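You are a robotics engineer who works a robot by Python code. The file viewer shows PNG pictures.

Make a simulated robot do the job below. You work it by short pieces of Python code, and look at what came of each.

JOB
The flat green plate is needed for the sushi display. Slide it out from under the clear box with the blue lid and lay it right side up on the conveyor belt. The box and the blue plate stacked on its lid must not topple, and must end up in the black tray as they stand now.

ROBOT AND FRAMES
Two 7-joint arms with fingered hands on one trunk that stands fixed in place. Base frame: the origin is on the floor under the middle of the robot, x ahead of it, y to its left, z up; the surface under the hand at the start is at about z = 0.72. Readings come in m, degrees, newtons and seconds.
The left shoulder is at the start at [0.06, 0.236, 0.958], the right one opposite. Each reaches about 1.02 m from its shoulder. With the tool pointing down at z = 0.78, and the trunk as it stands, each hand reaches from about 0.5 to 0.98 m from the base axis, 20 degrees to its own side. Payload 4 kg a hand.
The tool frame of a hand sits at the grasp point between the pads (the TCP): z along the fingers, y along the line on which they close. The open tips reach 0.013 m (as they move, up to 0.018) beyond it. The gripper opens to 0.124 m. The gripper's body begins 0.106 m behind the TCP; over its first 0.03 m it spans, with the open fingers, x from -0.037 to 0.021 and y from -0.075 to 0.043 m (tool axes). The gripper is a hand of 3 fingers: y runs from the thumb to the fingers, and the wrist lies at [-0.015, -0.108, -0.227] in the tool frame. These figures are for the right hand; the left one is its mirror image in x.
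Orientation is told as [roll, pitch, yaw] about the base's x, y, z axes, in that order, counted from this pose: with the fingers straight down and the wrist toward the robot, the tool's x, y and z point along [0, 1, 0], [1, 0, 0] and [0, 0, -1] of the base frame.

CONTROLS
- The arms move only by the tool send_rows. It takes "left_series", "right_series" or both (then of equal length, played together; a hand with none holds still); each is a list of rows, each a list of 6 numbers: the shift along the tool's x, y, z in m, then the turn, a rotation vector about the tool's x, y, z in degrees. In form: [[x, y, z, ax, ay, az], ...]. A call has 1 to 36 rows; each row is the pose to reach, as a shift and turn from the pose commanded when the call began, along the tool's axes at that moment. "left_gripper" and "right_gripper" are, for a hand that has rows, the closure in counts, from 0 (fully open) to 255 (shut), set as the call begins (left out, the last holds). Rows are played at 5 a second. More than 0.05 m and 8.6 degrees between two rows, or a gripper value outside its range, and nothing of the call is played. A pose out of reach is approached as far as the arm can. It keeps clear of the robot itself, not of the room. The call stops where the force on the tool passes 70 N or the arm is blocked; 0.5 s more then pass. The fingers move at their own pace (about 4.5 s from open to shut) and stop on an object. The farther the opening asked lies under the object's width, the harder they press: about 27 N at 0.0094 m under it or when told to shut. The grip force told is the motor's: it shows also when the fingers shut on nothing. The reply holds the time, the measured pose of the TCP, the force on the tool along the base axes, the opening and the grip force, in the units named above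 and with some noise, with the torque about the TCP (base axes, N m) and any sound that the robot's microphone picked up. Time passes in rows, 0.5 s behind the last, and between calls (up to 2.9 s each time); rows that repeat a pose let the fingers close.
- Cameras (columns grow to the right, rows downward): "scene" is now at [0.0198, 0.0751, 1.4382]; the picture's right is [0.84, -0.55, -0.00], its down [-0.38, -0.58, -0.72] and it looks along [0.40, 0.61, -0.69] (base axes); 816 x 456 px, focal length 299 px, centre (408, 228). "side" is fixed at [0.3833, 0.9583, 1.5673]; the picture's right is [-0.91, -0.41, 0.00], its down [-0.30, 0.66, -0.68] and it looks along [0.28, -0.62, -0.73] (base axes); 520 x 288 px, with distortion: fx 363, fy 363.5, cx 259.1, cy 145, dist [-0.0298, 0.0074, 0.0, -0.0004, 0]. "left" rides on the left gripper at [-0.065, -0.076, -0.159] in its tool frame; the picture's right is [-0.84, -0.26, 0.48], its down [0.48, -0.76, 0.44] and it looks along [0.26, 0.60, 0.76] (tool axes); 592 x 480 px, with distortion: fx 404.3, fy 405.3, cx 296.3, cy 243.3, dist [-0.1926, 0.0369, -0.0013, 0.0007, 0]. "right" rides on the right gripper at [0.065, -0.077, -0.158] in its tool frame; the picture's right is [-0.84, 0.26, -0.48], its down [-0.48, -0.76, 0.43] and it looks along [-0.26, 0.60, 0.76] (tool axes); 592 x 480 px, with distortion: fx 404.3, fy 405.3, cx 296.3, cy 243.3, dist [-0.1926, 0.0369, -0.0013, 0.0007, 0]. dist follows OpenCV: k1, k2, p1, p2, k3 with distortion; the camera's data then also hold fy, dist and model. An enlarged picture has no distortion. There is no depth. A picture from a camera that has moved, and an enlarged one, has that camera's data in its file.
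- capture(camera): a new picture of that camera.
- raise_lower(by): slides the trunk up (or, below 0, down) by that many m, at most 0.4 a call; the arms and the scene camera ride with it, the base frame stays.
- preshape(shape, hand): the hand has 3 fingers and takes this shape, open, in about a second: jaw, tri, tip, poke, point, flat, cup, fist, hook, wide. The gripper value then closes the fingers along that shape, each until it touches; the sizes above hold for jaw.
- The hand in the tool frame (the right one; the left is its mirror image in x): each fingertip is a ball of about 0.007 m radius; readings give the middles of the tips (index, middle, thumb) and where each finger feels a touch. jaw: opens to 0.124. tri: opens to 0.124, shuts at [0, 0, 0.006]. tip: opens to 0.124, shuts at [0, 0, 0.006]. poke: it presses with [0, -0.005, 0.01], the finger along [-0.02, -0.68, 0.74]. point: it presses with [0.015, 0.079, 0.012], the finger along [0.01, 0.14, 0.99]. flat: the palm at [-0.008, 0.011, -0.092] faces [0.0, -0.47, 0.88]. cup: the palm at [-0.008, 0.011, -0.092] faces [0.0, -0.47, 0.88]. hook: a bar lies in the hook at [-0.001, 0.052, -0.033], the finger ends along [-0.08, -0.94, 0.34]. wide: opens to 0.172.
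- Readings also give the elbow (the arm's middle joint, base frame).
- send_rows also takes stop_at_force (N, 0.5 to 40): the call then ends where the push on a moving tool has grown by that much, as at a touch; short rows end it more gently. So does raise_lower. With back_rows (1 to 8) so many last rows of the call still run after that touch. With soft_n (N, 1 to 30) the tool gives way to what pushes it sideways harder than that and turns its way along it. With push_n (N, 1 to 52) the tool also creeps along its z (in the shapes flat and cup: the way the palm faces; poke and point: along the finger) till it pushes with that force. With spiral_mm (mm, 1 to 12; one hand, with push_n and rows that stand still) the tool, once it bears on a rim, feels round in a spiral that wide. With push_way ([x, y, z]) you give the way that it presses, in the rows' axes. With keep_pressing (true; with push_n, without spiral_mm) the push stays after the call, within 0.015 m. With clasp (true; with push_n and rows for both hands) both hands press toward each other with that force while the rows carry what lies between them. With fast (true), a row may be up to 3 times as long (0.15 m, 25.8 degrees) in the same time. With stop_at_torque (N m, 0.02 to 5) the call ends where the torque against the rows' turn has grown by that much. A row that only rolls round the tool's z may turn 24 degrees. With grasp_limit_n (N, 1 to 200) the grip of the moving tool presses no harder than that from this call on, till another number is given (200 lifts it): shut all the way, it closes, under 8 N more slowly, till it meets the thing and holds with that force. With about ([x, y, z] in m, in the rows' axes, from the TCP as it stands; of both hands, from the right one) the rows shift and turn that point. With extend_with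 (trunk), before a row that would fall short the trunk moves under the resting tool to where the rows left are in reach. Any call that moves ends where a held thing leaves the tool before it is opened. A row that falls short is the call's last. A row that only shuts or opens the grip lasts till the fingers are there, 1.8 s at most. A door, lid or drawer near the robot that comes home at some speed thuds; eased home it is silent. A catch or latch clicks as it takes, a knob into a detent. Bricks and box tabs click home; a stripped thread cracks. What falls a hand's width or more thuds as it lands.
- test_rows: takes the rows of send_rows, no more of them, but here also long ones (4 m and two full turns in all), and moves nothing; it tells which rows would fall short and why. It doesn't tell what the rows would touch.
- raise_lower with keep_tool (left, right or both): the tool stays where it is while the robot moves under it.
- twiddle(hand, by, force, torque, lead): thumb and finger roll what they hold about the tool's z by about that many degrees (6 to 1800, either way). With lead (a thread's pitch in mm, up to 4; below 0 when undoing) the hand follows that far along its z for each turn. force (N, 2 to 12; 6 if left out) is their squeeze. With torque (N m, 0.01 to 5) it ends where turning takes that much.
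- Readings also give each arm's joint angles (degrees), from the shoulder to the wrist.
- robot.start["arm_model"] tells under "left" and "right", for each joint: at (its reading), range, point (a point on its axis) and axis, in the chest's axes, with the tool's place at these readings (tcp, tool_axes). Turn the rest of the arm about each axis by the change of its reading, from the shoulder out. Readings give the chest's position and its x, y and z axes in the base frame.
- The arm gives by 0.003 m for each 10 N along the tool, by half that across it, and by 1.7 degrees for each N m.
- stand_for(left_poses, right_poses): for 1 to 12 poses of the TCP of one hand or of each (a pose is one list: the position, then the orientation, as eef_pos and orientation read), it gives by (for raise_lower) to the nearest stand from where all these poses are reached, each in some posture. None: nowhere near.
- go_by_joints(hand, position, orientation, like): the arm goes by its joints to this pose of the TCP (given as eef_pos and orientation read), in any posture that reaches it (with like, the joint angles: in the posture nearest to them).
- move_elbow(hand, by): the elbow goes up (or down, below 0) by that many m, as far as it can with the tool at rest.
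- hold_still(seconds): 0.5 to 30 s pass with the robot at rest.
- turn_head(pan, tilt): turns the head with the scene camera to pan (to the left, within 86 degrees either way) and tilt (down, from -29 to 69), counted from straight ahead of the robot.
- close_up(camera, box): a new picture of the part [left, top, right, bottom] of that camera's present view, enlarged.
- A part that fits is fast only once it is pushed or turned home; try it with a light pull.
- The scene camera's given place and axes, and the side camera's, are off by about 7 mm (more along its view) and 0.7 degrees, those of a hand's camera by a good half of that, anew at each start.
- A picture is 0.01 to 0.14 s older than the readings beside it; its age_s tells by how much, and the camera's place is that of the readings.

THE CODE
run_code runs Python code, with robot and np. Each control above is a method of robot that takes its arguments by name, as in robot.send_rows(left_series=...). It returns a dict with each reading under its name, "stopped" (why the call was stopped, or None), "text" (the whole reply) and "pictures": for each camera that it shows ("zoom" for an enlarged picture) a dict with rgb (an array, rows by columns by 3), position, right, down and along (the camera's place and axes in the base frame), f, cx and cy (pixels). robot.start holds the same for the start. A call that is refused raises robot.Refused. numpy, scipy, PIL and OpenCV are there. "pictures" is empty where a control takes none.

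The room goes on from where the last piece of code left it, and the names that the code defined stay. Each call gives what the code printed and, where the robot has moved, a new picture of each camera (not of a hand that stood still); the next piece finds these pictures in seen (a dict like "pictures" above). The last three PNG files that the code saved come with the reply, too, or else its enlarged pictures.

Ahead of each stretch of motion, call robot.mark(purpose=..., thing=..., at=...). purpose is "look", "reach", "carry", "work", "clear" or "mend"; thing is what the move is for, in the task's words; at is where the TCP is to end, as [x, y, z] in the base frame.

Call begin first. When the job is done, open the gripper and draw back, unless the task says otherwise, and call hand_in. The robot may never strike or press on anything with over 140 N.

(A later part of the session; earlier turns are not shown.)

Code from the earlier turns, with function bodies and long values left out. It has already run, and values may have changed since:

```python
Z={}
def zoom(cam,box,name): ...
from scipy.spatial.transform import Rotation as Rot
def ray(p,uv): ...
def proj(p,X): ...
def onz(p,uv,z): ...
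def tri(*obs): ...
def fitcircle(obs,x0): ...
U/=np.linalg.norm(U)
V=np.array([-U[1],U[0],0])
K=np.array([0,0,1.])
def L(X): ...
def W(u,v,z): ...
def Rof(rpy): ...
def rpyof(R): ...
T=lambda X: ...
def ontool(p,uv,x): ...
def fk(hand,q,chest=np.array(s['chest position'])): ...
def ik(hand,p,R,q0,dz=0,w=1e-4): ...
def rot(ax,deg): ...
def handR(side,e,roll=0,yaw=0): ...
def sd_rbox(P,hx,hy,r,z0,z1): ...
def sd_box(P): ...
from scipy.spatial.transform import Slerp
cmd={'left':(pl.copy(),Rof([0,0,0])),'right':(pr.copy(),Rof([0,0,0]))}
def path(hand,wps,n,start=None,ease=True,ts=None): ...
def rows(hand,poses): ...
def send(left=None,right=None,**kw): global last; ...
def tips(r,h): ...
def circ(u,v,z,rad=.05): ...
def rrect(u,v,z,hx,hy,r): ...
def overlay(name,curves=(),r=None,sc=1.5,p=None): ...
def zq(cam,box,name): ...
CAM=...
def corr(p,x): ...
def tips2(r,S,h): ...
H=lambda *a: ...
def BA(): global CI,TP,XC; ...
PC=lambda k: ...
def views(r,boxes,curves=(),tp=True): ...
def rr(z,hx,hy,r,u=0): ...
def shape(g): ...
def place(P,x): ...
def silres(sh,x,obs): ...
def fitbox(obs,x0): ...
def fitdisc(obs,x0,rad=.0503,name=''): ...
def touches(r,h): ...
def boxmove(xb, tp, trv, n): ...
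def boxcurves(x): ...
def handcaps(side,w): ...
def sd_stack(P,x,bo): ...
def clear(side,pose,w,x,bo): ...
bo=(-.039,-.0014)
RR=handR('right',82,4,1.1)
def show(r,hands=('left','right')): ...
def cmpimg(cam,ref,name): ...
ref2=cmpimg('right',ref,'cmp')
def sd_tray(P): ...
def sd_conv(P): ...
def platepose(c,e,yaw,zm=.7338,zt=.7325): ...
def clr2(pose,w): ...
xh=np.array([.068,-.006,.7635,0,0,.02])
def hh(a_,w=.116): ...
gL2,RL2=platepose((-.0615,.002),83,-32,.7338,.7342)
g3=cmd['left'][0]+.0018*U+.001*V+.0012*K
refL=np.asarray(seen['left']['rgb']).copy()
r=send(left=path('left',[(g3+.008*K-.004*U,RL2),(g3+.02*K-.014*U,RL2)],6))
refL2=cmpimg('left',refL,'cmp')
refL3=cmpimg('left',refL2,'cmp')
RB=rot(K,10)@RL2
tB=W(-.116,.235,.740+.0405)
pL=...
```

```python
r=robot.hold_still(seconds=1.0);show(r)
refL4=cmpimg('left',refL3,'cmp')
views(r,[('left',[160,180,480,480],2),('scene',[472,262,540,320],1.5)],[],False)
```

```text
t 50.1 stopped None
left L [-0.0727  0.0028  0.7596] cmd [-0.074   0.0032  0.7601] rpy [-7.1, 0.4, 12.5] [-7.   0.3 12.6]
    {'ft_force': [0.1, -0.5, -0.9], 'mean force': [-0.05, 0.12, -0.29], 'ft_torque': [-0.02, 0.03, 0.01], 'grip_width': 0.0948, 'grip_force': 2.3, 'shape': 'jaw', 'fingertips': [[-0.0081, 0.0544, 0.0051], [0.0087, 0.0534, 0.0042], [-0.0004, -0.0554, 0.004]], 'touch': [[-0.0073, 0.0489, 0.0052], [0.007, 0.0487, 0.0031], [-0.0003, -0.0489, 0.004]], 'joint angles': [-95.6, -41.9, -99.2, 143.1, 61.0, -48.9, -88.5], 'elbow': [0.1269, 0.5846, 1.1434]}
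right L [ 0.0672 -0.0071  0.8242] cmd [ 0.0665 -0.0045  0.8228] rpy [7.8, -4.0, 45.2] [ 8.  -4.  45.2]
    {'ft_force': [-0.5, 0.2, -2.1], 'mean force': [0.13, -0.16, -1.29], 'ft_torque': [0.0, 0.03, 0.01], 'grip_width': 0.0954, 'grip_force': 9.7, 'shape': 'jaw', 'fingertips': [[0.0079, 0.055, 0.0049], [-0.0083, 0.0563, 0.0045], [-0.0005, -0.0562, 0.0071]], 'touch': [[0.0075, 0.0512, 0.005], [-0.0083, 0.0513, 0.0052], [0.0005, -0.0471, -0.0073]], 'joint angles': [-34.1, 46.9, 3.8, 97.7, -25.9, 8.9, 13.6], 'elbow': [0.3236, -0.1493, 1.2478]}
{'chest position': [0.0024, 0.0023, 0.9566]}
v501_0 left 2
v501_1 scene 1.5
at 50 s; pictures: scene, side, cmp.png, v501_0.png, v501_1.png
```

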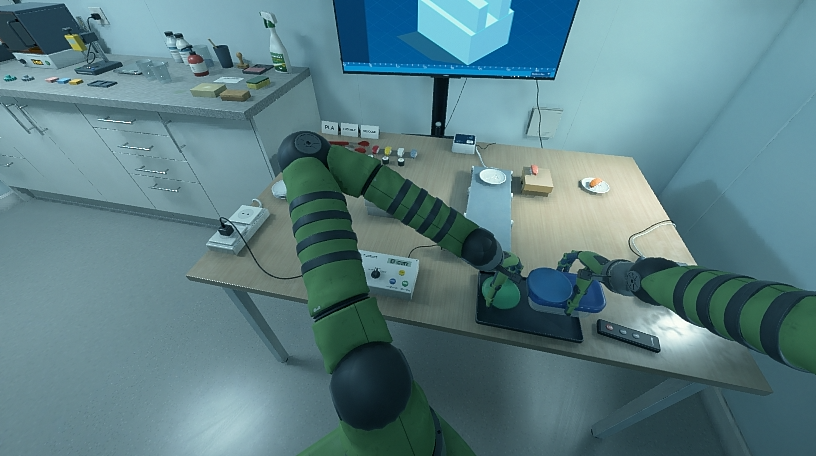

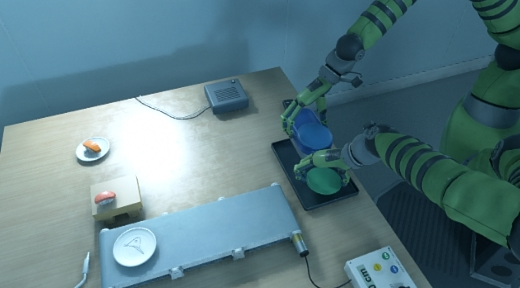

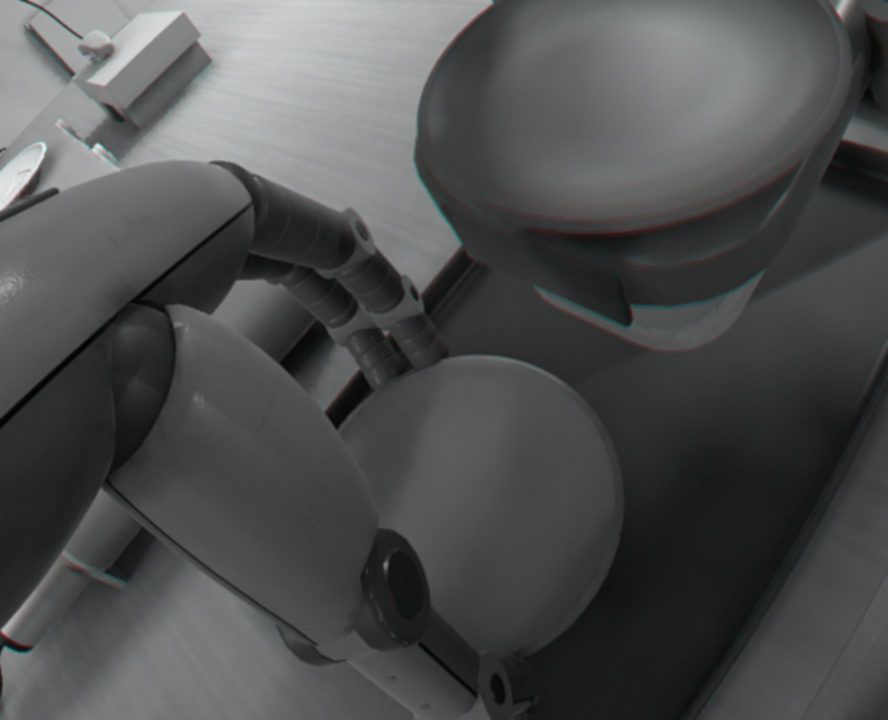

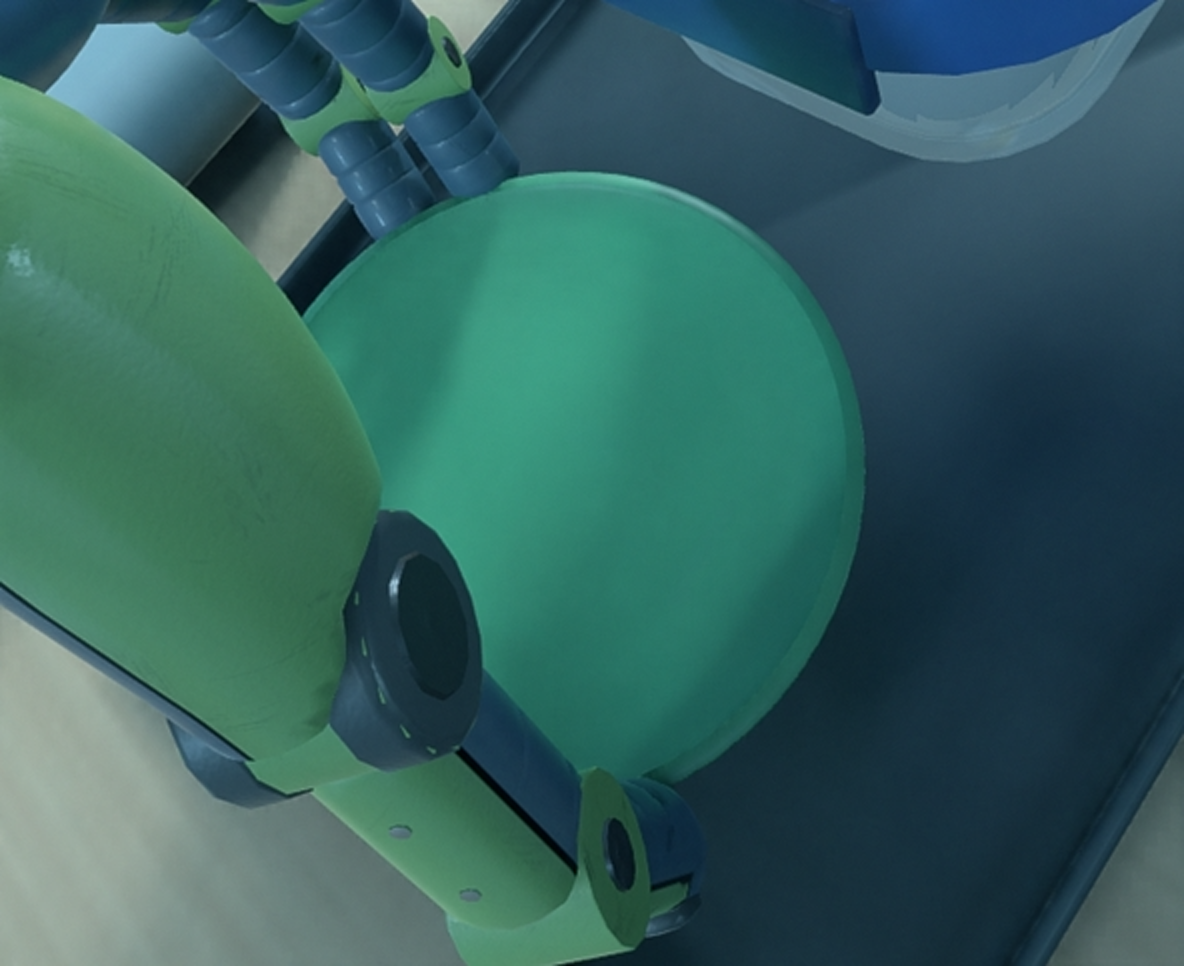

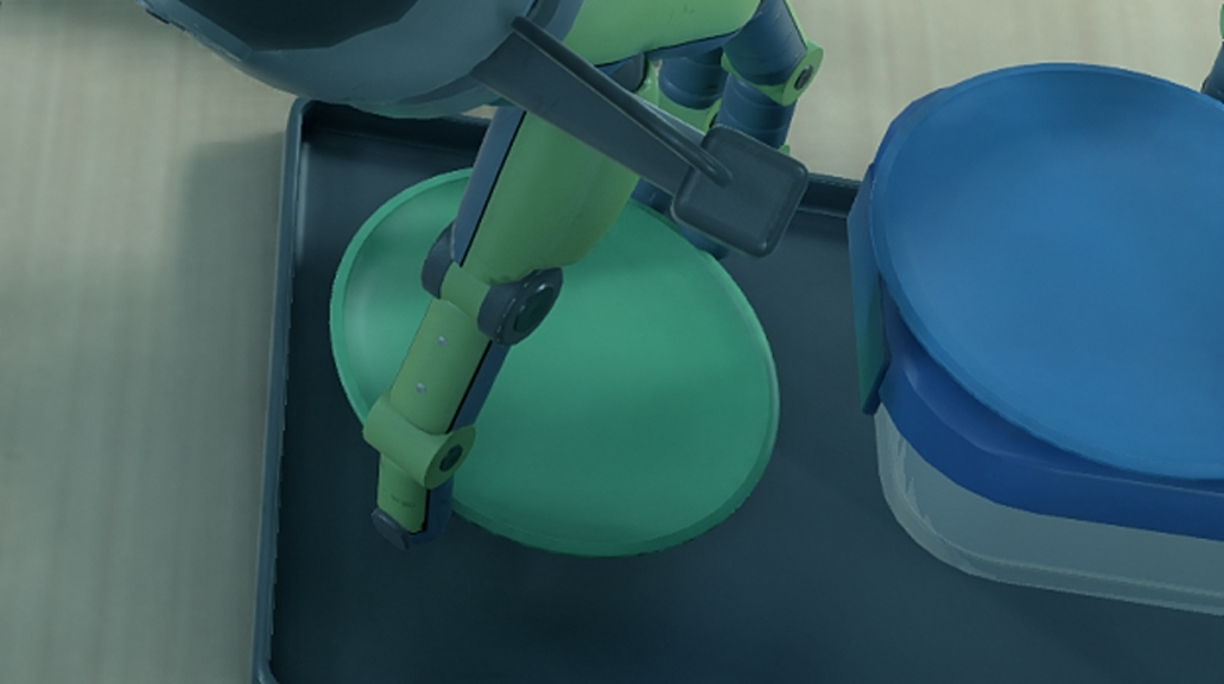

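```python
pL=path('left',[(W(-.098,.022,.793),rot(K,2)@RL2),(W(-.112,.09,.804),rot(K,5)@RL2),(W(-.118,.20,.801),rot(K,9)@RL2),(W(-.119,.235,.790),RB)],19)
q0=cmd['right'][0]
overR=q0-.068*U+.006*V-.031*K
RR0=rot(K,-1)@RR
pR=[cmd['right']]*7+path('right',[(q0-.035*U+.003*V-.008*K,RR),(overR,RR0)],12)
for a_,b_ in list(zip(pL,pR))[::2]:
    x=xh.copy();x[:3]+=L(b_[0])-L(q0);pRt=b_
    assert clear('left',a_,.095,x,bo).min()>20 and hh(a_)>50
t_=robot.test_rows(left_series=rows('left',pL),right_series=rows('right',pR))['text'];assert t_.startswith('every'),t_
robot.mark(purpose='carry',thing='green plate to the conveyor belt; box back over the middle of the black tray',at=list(map(float,W(-.119,.235,.781))))
r=send(left=pL,right=pR);r7=r
views(r,[('left',[160,130,560,480],2),('side',[205,170,310,255],2),('scene',[485,255,585,330],1.5)],[],False)
```

```text
t 54.3 stopped None
left L [-0.1196  0.2353  0.7893] cmd [-0.119  0.235  0.79 ] rpy [-6.8, 0.1, 22.7] [-7.   0.3 22.6]
    {'ft_force': [-0.1, 0.3, -0.4], 'ft_torque': [-0.02, -0.03, -0.01], 'grip_width': 0.0949, 'grip_force': 3.0, 'shape': 'jaw', 'fingertips': [[-0.0081, 0.0544, 0.0051], [0.0093, 0.0544, 0.0037], [-0.0004, -0.0554, 0.004]], 'touch': [[-0.0069, 0.0492, 0.0048], [0.0069, 0.0495, 0.0036], [-0.001, -0.0487, 0.0035]], 'joint angles': [-98.8, -44.8, -106.0, 107.9, 82.5, -42.0, -120.2], 'elbow': [0.1426, 0.5928, 1.1203]}
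right L [-0.0009 -0.0006  0.7925] cmd [-0.0015  0.0015  0.7918] rpy [7.9, -3.9, 44.3] [ 8.  -4.  44.2]
    {'ft_force': [0.5, -0.6, -1.3], 'ft_torque': [-0.02, 0.0, 0.01], 'grip_width': 0.0954, 'grip_force': 9.8, 'shape': 'jaw', 'fingertips': [[0.0079, 0.055, 0.0049], [-0.0083, 0.0563, 0.0045], [-0.0005, -0.0562, 0.0071]], 'touch': [[0.0083, 0.0507, 0.005], [-0.0093, 0.0507, 0.0047], [0.0, -0.0478, -0.0067]], 'joint angles': [-47.2, 51.5, -5.6, 98.6, -22.7, 3.3, 20.9], 'elbow': [0.2904, -0.0817, 1.2453]}
{'chest position': [0.003, 0.0025, 0.9584]}
v543_0 left 2
v543_1 side 2
v543_2 scene 1.5
at 54 s; pictures: scene, right, left, side, v543_0.png, v543_1.png, v543_2.png
```

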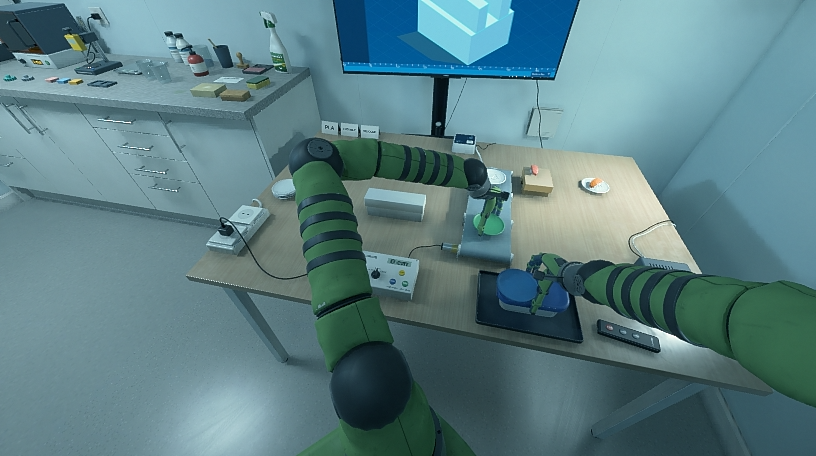

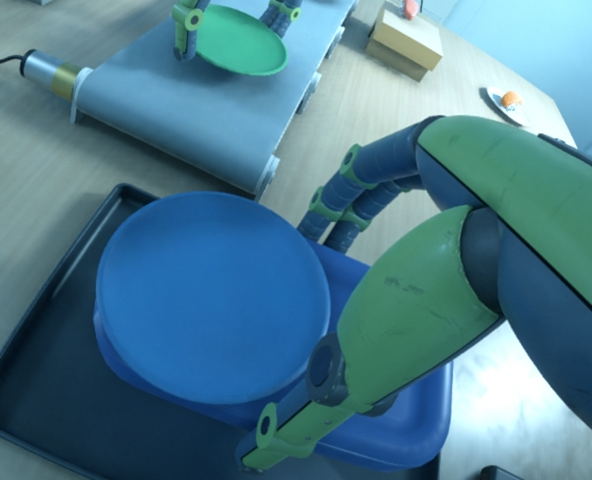

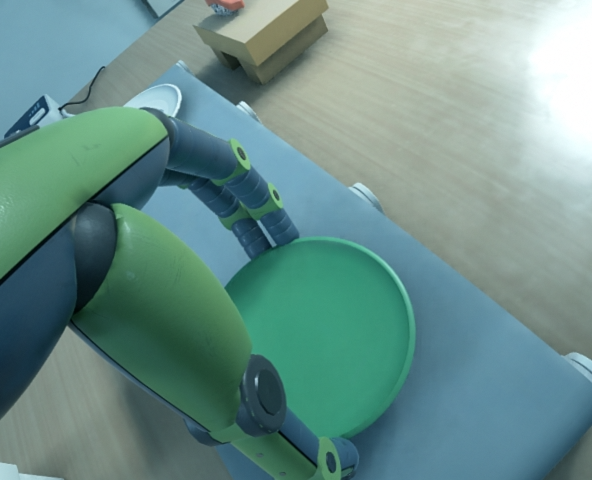

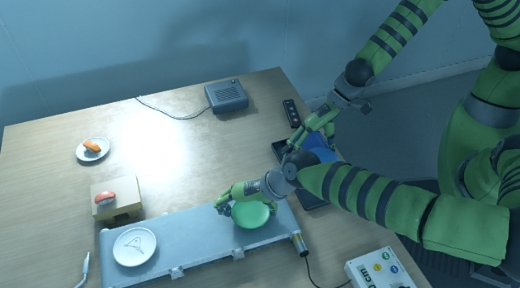

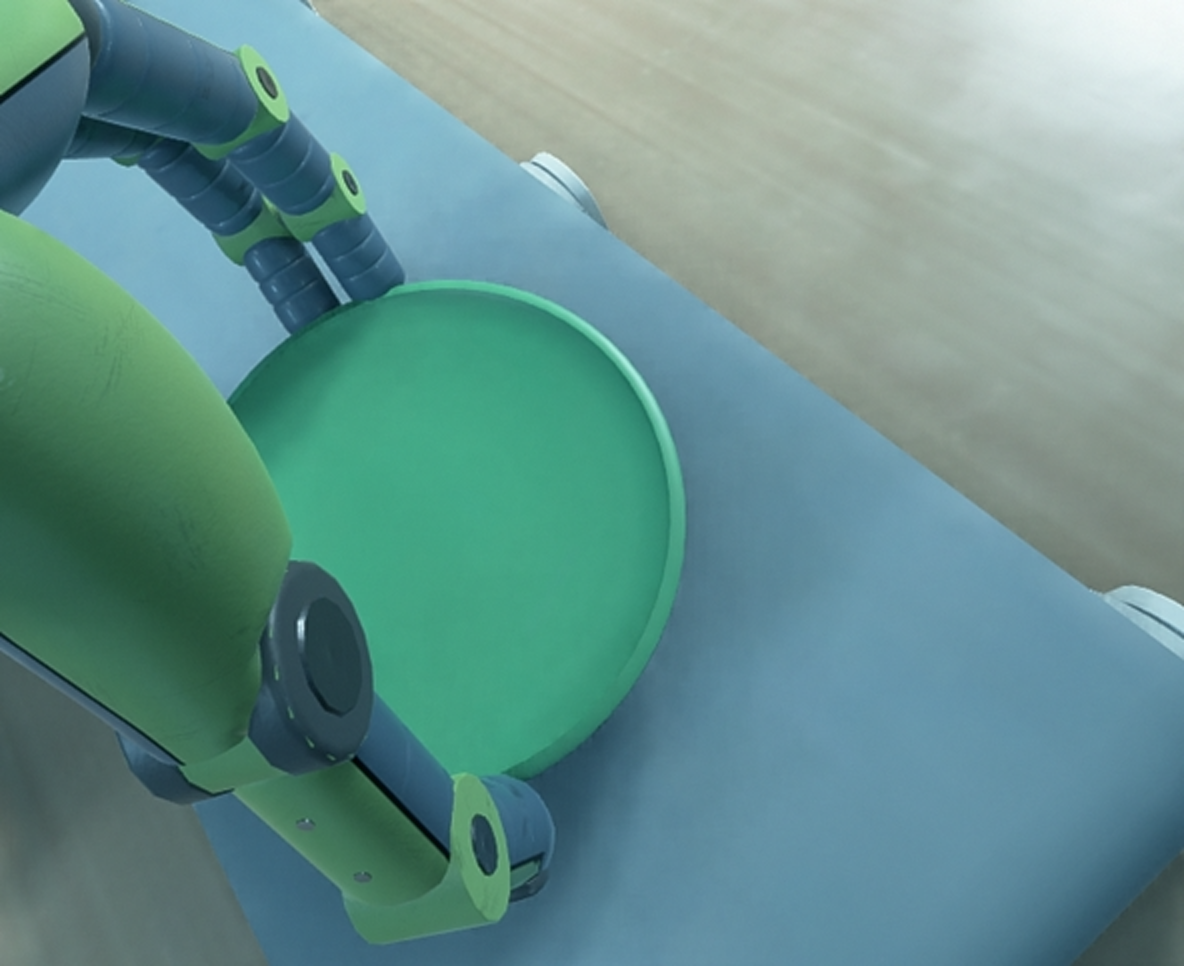

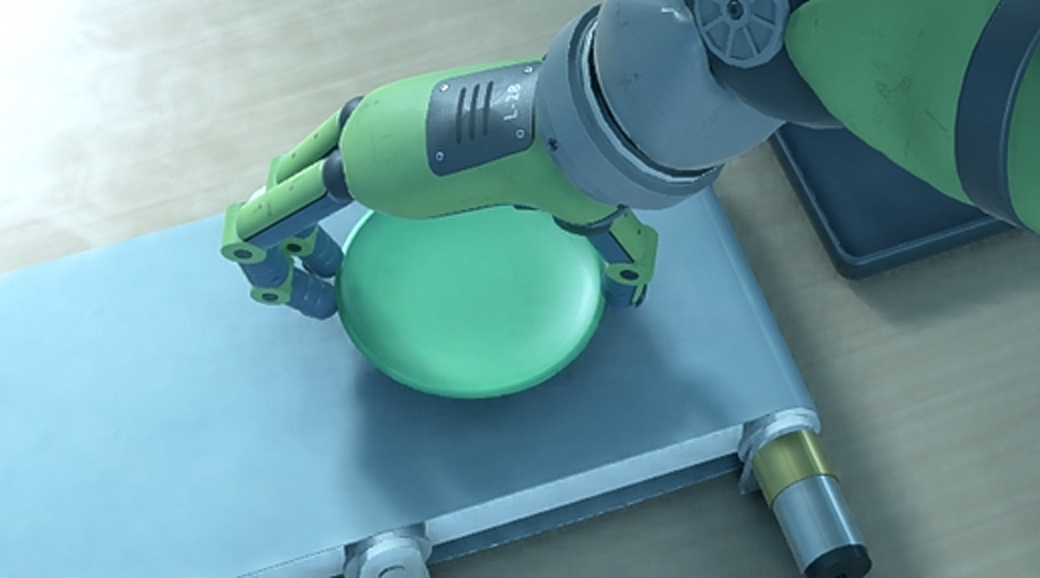

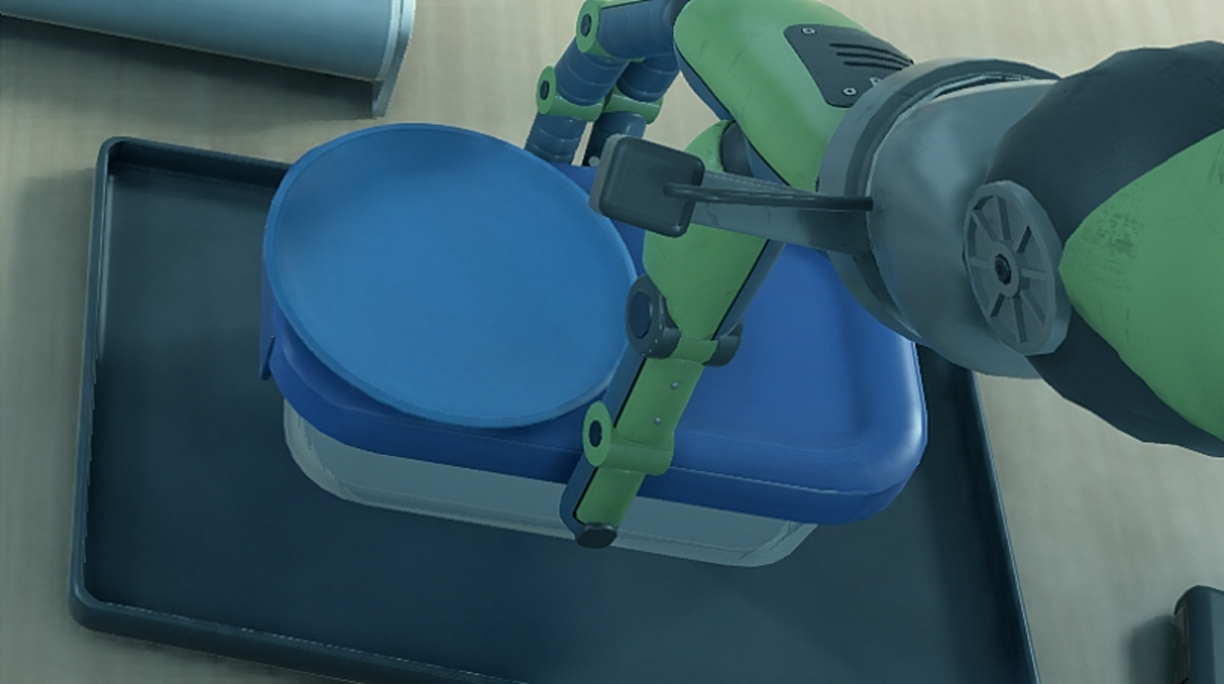

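```python
for k in ('right',): Z['7'+k]=seen[k];CAM['7'+k]=k
gr=fitdisc([('v543_0',2,[(235,395),(290,338),(440,280),(540,298),(630,362),(675,450),(686,540),(660,640),(600,727),(540,772)]),
('v543_1',2,[(365,215),(335,290),(360,352),(420,391),(480,399),(545,378),(592,330)]),
('7right',1,[(225,6),(255,17),(280,37),(288,57),(280,71),(255,75),(225,69),(202,56)])],[-.117,.235,.785,0,0],name='green')
xb=fitbox([('v543_2',1.5,'lid',[(290,405),(360,449),(540,479),(700,507),(830,525),(890,505),(927,430),(915,350),(570,164)]),
('v543_2',1.5,'body',[(286,440),(310,480),(360,503),(520,530),(700,561),(765,566),(800,545)]),
('7right',1,'lid',[(94,320),(105,362),(130,383),(200,415),(330,458),(390,470),(430,459),(450,420),(452,380),(345,254)])],np.array([0,0,.732,0,0,0]))
bl=fitdisc([('v543_2',1.5,[(264,240),(300,160),(400,123),(510,145),(590,200),(625,370),(570,412),(490,428),(380,402),(295,325)]),
('7right',1,[(96,290),(115,230),(160,199),(205,191),(260,203),(305,238),(330,295),(300,378),(230,405),(165,391),(115,348)])],[-.04,0,.808,0,0],name='blue')
for z in (0.760,0.763,0.766):
    print(z,[[L(onz(PC(k),uv,z))[:2].round(4).tolist() for uv in pts] for k,pts in (('v543_0',H((450,114),(700,301),(1000,523))),('v543_1',H((50,261),(200,218))),('7right',[(300,104),(325,55)]))])
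```

```text
green [-0.1164  0.2357  0.786 ] tilt [ 2.5898 -2.4626] rms 0.0008922493443405645
box [0.0018 0.0045 0.7306] [ 2.0098 -2.8407 -0.3513] rms 0.0006013429504258182 lowest [-0.0653 -0.0197  0.7264] up [-0.0497 -0.0349  0.9982]
blue [-0.0405  0.0008  0.8042] tilt [-2.2424 -2.0289] rms 0.0005898838132226501
0.76 [[[-0.0401, 0.3301], [-0.0422, 0.2367], [-0.0434, 0.1671]], [[-0.038, 0.3796], [-0.0383, 0.3204]], [[-0.0389, 0.2269], [-0.0365, 0.3424]]]
0.763 [[[-0.0411, 0.3272], [-0.0432, 0.2353], [-0.0444, 0.1668]], [[-0.04, 0.3796], [-0.0404, 0.3206]], [[-0.039, 0.222], [-0.0367, 0.3356]]]
0.766 [[[-0.0421, 0.3243], [-0.0441, 0.2338], [-0.0453, 0.1665]], [[-0.0421, 0.3796], [-0.0425, 0.3209]], [[-0.0391, 0.2171], [-0.0368, 0.3289]]]
at 54 s; pictures: none, as the robot has not moved
```

```python
Rlev=rot(V,2.2)@rot(U,2.0)@RB
pB=cmd['left'][0]-.0135*K+.001*U
robot.mark(purpose='carry',thing='green plate: lay it on the conveyor belt',at=list(map(float,pB)))
r=send(left=path('left',[(cmd['left'][0]-.007*K+.001*U,Rlev),(pB,Rlev)],8,ease=False,ts=[0,.35,1]),stop_at_force=1.8)
views(r,[('right',[150,0,310,110],2),('side',[215,190,290,240],2)],[],False)
```

```text
t 56.8 stopped stopped in row 8 (left hand): the force on the tool changed by as much as was asked; the commanded pose now lies on the row's line, as far along as the tool got
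left L [-0.1175  0.2353  0.7773] cmd [-0.1175  0.2353  0.7773] rpy [-4.3, -0.6, 22.5] [-4.3 -0.6 22.5]
    {'ft_force': [0.2, -0.9, 0.0], 'ft_torque': [-0.05, 0.02, -0.03], 'grip_width': 0.0949, 'grip_force': 3.2, 'shape': 'jaw', 'fingertips': [[-0.0081, 0.0544, 0.0051], [0.0093, 0.0544, 0.0037], [-0.0004, -0.056, 0.0043]], 'touch': [[-0.0075, 0.0478, 0.0051], [0.0068, 0.0493, 0.0038], [-0.0006, -0.0491, 0.0036]], 'joint angles': [-100.5, -45.0, -108.0, 109.0, 77.5, -43.0, -116.5], 'elbow': [0.1466, 0.5911, 1.1186]}
right L [-0.0007 -0.0006  0.7924] cmd [-0.0015  0.0015  0.7918] rpy [7.9, -3.9, 44.3] [ 8.  -4.  44.2]
    {'ft_force': [0.2, -0.5, -1.0], 'ft_torque': [-0.03, -0.03, -0.05], 'grip_width': 0.0956, 'grip_force': 9.6, 'shape': 'jaw', 'fingertips': [[0.0079, 0.055, 0.0049], [-0.0083, 0.0563, 0.0045], [-0.0005, -0.0562, 0.0071]], 'touch': [[0.0079, 0.0515, 0.0048], [-0.0087, 0.0518, 0.0045], [0.0002, -0.0472, -0.0066]], 'joint angles': [-47.1, 51.5, -5.6, 98.5, -22.7, 3.4, 20.9], 'elbow': [0.2904, -0.0817, 1.2453]}
{'chest position': [0.0029, 0.0025, 0.9583], 'stopped in row 8 (left hand)': "the force on the tool changed by as much as was asked; the commanded pose now lies on the row's line, as far along as the tool got"}
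v568_0 right 2
v568_1 side 2
at 57 s; pictures: scene, left, side, v568_0.png, v568_1.png
```

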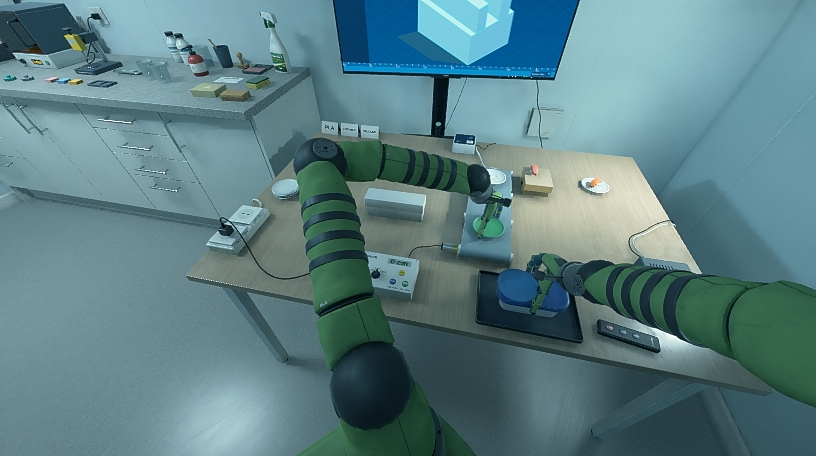

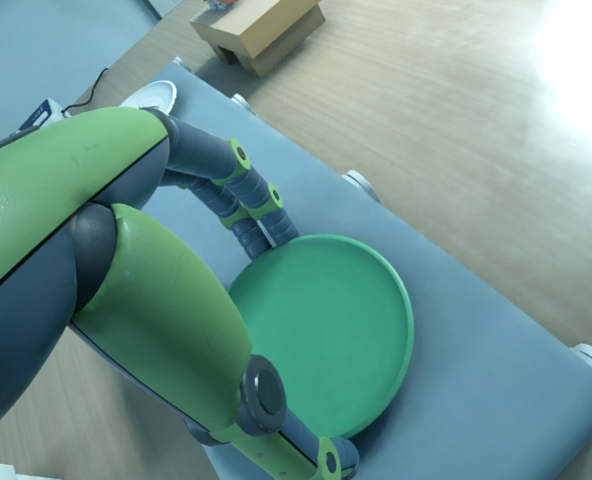

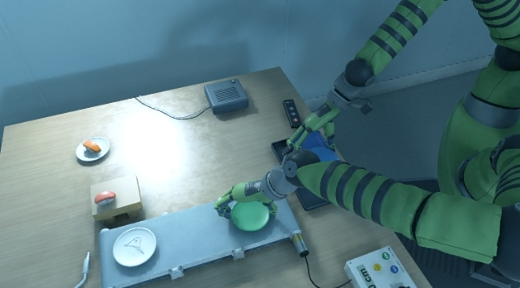

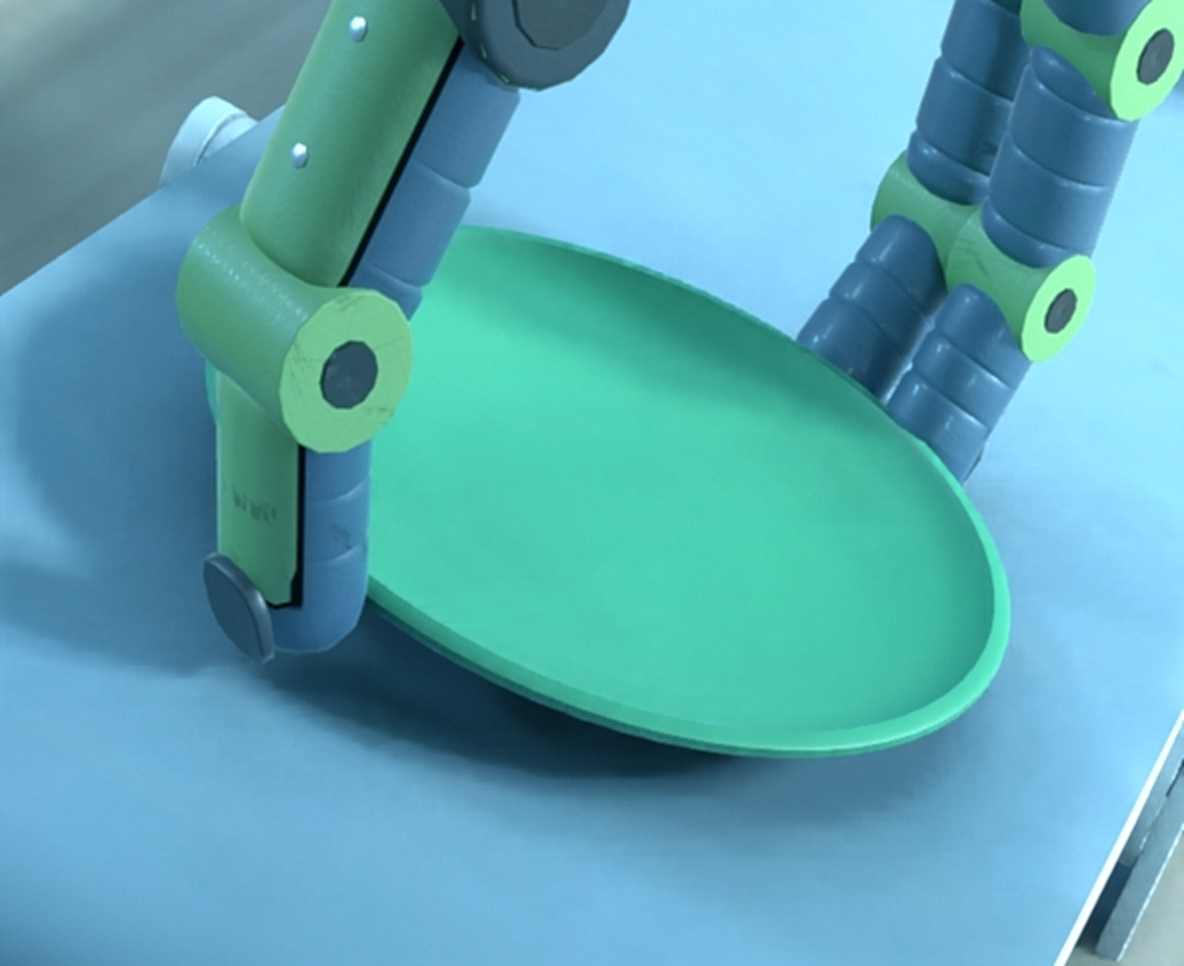

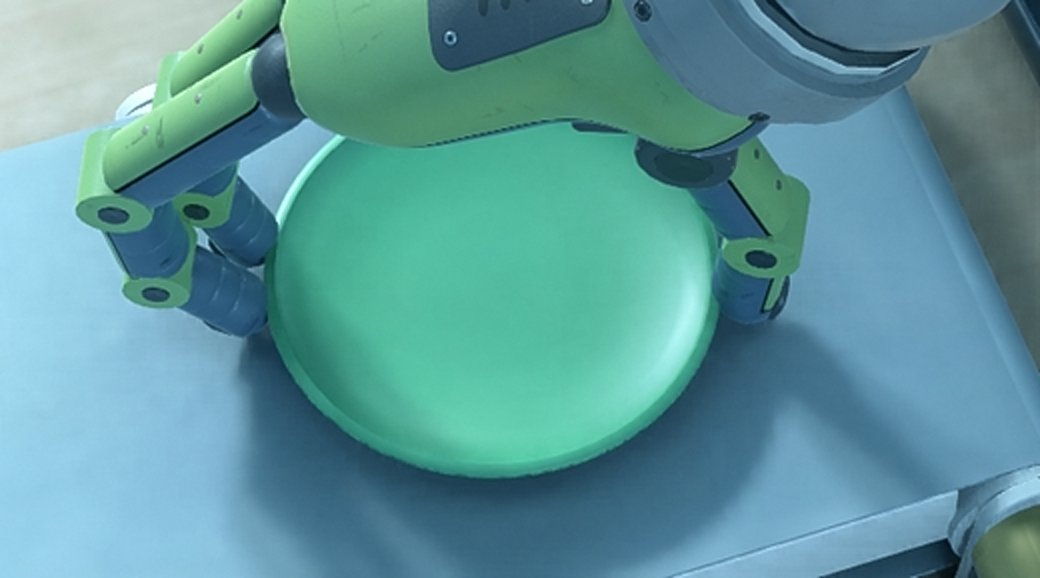

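```python
psR=boxmove(xb,[0,0,.7262],[0,0,0],4)
psR+=[(psR[-1][0]-d*K,psR[-1][1]) for d in (.0015,.003,.0045,.0058)]
robot.mark(purpose='carry',thing='clear box with the blue lid: set it in the black tray; let go of the green plate',at=list(map(float,psR[-1][0])))
r=send(left=[cmd['left']]*8,right=psR,left_gripper=0,stop_at_force=2.5)
x0=np.array([0,0,.7225,0,0,0])
views(r,[('scene',[485,255,585,330],1.5),('right',[60,150,480,480],1.5)],boxcurves(x0),False)
```

```text
t 58.9 stopped stopped in row 8 (right hand): the force on the tool changed by as much as was asked; the commanded pose now lies on the row's line, as far along as the tool got
left L [-0.1174  0.2355  0.7772] cmd [-0.1174  0.2355  0.7772] rpy [-4.3, -0.6, 22.5] [-4.3 -0.6 22.5]
    {'ft_force': [-0.3, -0.1, 0.4], 'ft_torque': [-0.02, 0.01, -0.03], 'grip_width': 0.1086, 'grip_force': 0.0, 'shape': 'jaw', 'fingertips': [[-0.0083, 0.0695, 0.0054], [0.0082, 0.0688, 0.0044], [0.0002, -0.0674, 0.0021]], 'joint angles': [-100.5, -45.0, -108.0, 109.0, 77.4, -43.0, -116.4], 'elbow': [0.1466, 0.5911, 1.1186]}
right L [ 0.0008 -0.003   0.7879] cmd [ 0.0008 -0.003   0.7879] rpy [10.6, -1.6, 44.6] [10.6 -1.6 44.6]
    {'ft_force': [-0.5, -0.6, -0.7], 'ft_torque': [-0.02, 0.01, 0.0], 'grip_width': 0.0956, 'grip_force': 10.1, 'shape': 'jaw', 'fingertips': [[0.0079, 0.055, 0.0049], [-0.0083, 0.0563, 0.0045], [-0.0005, -0.0562, 0.0071]], 'touch': [[0.0081, 0.0509, 0.0052], [-0.0085, 0.051, 0.0045], [-0.0006, -0.0477, -0.0071]], 'joint angles': [-41.5, 52.1, 0.2, 97.2, -23.0, 6.3, 18.9], 'elbow': [0.3142, -0.0959, 1.2374]}
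{'chest position': [0.003, 0.0025, 0.9583], 'stopped in row 8 (right hand)': "the force on the tool changed by as much as was asked; the commanded pose now lies on the row's line, as far along as the tool got"}
v589_0 scene 1.5
v589_1 right 1.5
at 60 s; pictures: scene, right, left, side, v589_0.png, v589_1.png
```

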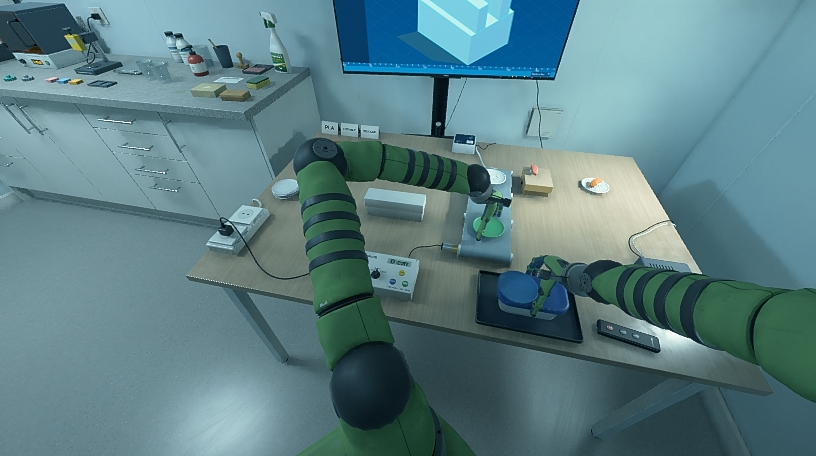

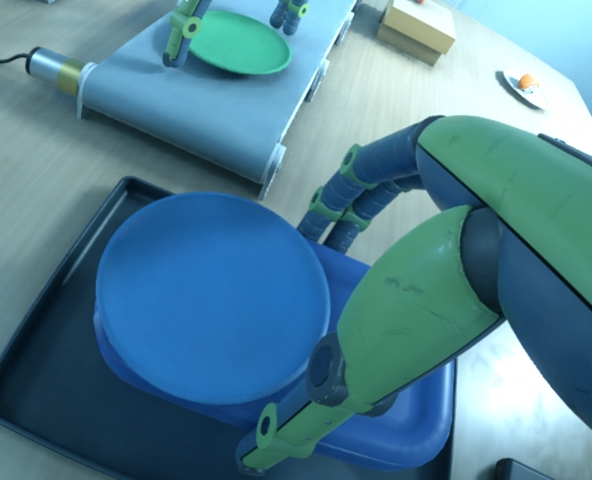

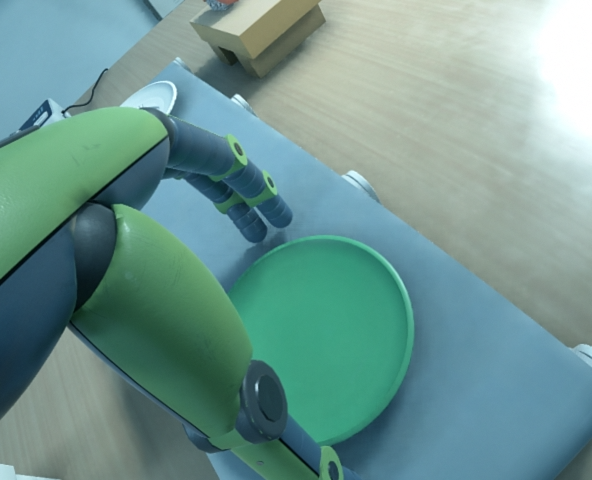

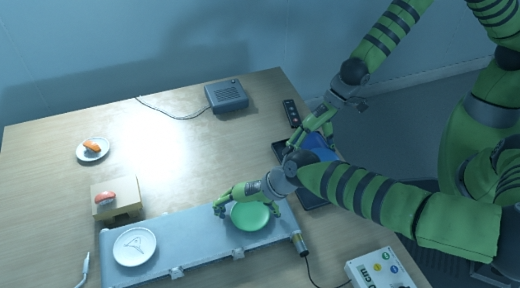

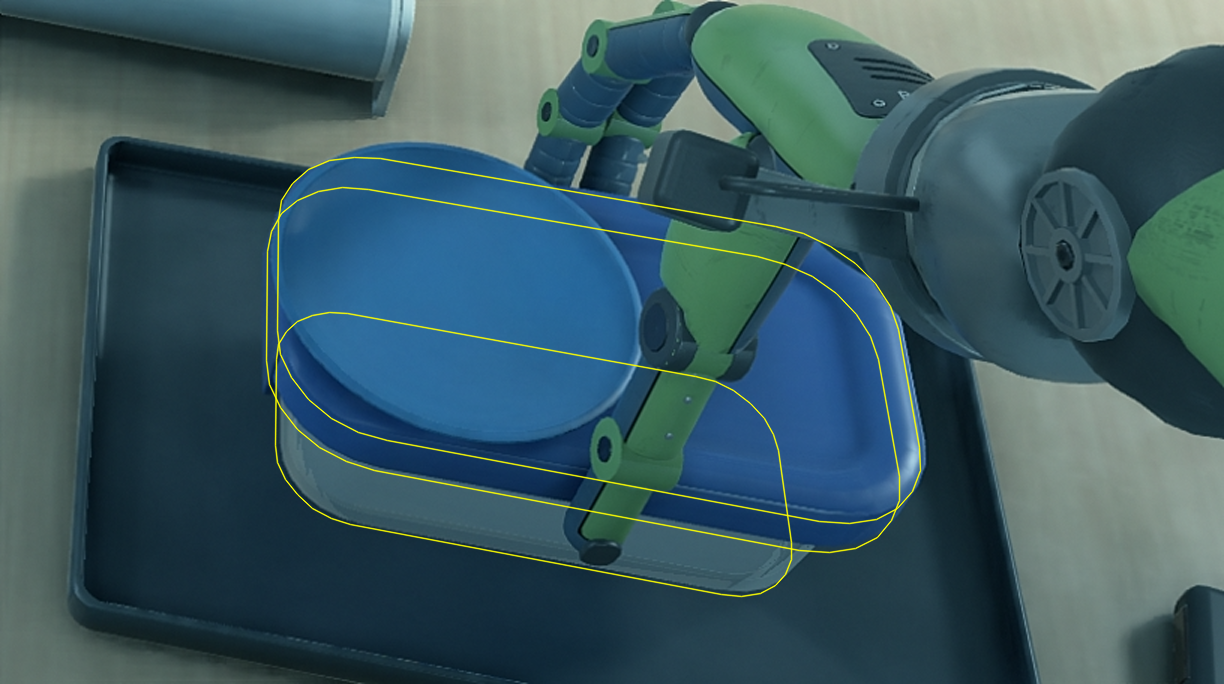

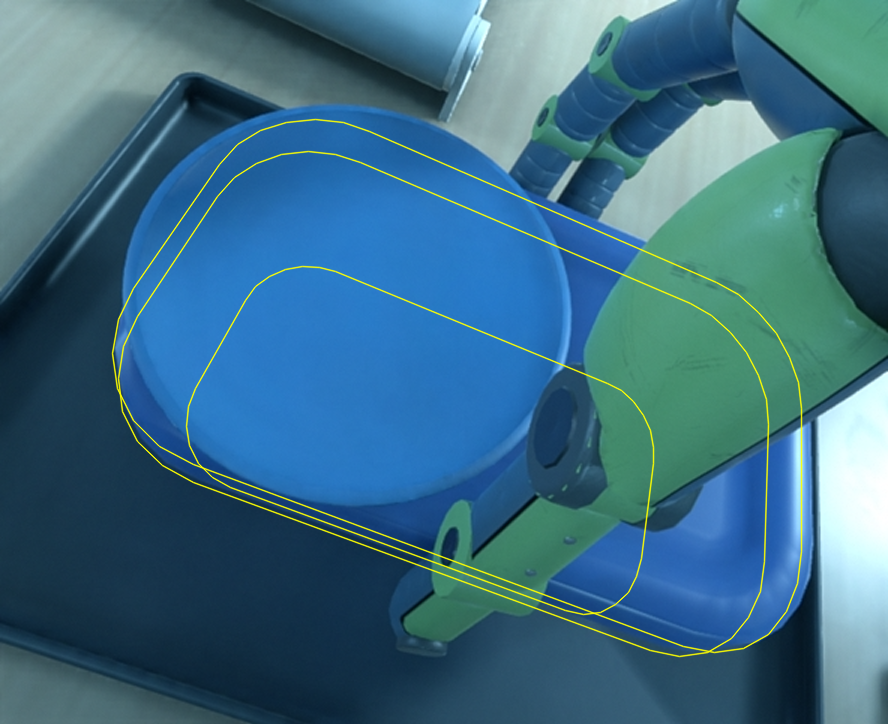

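```python
bl=fitdisc([('v589_0',1.5,[(273,255),(310,178),(410,142),(520,166),(600,222),(642,315),(625,385),(575,428),(500,443),(390,418),(305,342)]),
('v589_1',1.5,[(122,280),(150,195),(230,128),(335,104),(430,122),(520,185),(572,300),(540,415),(450,486),(340,506),(230,470),(150,385)])],[-.04,0,.80,0,0],name='blue')
xb=np.array([.001,0,.724,0,0,0]);bo=(bl[0]-.001,bl[1])
RP=handR('right',86,0,0)
gP=W(bl[0],bl[1],0.7995+.0038)
n=15
pR=[cmd['right']]*7+path('right',[(W(-.008,-.002,.800),Slerp([0,1],Rot.from_matrix([cmd['right'][1],RP]))(.4).as_matrix()),(gP,RP)],8)
p0,Q0=cmd['left'];endL=W(-.20,.17,.95)
pL=path('left',[(p0+.05*K,Q0),(endL,Q0)],n)
for a_,b_ in list(zip(pL,pR))[6:]:
    pRt=b_;print(L(b_[0]),clear('right',b_,.124,xb,bo),hh(a_))
t_=robot.test_rows(left_series=rows('left',pL),right_series=rows('right',pR))['text'];assert t_.startswith('every'),t_
assert abs(bl[2]-.80)<.003 and min(clear('right',b_,.124,xb,bo).min() for b_ in pR)>3
robot.mark(purpose='mend',thing='blue plate: back to the middle of the lid (left hand draws back)',at=list(map(float,gP)))
r=send(left=pL,right=pR,left_gripper=0,right_gripper=0);r8=r
print('right tips',L(tips(r,'right')))
views(r,[('scene',[485,255,585,330],1.5),('right',[100,170,480,480],2),('side',[275,115,355,195],2)],[circ(*bl[:3])],True)
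```

```text
blue [-0.0385 -0.0007  0.7998] tilt [-0.3231 -0.8208] rms 0.0007374628582346223
[ 0.0008 -0.003   0.7879] [10.6 16.3 10.5 17.8 75.5] 172
[-0.     -0.0029  0.7897] [11.2 16.5 10.6 17.2 77.1] 177
[-0.0025 -0.0025  0.7946] [13.  17.6 11.  15.7 81.5] 181
[-0.0071 -0.0021  0.7996] [14.9 16.7 11.7 14.4 86. ] 186
[-0.0139 -0.0016  0.8014] [15.3 14.3 12.5 13.1 87.6] 189
[-0.0221 -0.0012  0.8026] [15.6 12.1 13.1 12.  89. ] 190
[-0.0303 -0.0009  0.8031] [15.7 10.7 13.5 11.8 89.8] 187
[-0.0363 -0.0008  0.8033] [15.7 10.3 13.6 12.2 90.1] 185
[-0.0385 -0.0007  0.8033] [15.7 10.2 13.6 12.5 90.2] 184
t 65.9 stopped None
left L [-0.1997  0.1696  0.9504] cmd [-0.2   0.17  0.95] rpy [-4.3, -0.7, 22.5] [-4.3 -0.6 22.5]
    {'ft_force': [-0.1, 0.4, -0.5], 'ft_torque': [0.0, 0.0, 0.0], 'grip_width': 0.1086, 'grip_force': 0.2, 'shape': 'jaw', 'fingertips': [[-0.0083, 0.0695, 0.0054], [0.0082, 0.0688, 0.0044], [0.0002, -0.0674, 0.0021]], 'joint angles': [-68.7, -33.9, -72.1, 114.5, 105.5, -49.5, -136.5], 'elbow': [0.0191, 0.5503, 1.2009]}
right L [-0.0385 -0.0007  0.8021] cmd [-0.0385 -0.0007  0.8033] rpy [4.4, -0.3, 44.9] [ 4.   0.  44.6]
    {'ft_force': [0.1, -0.3, -0.4], 'ft_torque': [0.0, -0.01, 0.02], 'grip_width': 0.1175, 'grip_force': 0.0, 'shape': 'jaw', 'fingertips': [[0.0077, 0.0688, 0.0055], [-0.0091, 0.069, 0.0051], [0.0001, -0.0691, 0.0018]], 'joint angles': [-54.8, 53.0, -9.0, 94.9, -22.1, 10.5, 24.3], 'elbow': [0.2619, -0.0502, 1.2474]}
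{'chest position': [0.0013, 0.002, 0.958]}
right tips [[-0.0469  0.068   0.7976]
 [-0.0301  0.0683  0.7967]
 [-0.0384 -0.0698  0.8   ]]
v659_0 scene 1.5
v659_1 right 2
v659_2 side 2
at 68 s; pictures: scene, right, left, side, v659_0.png, v659_1.png, v659_2.png
```

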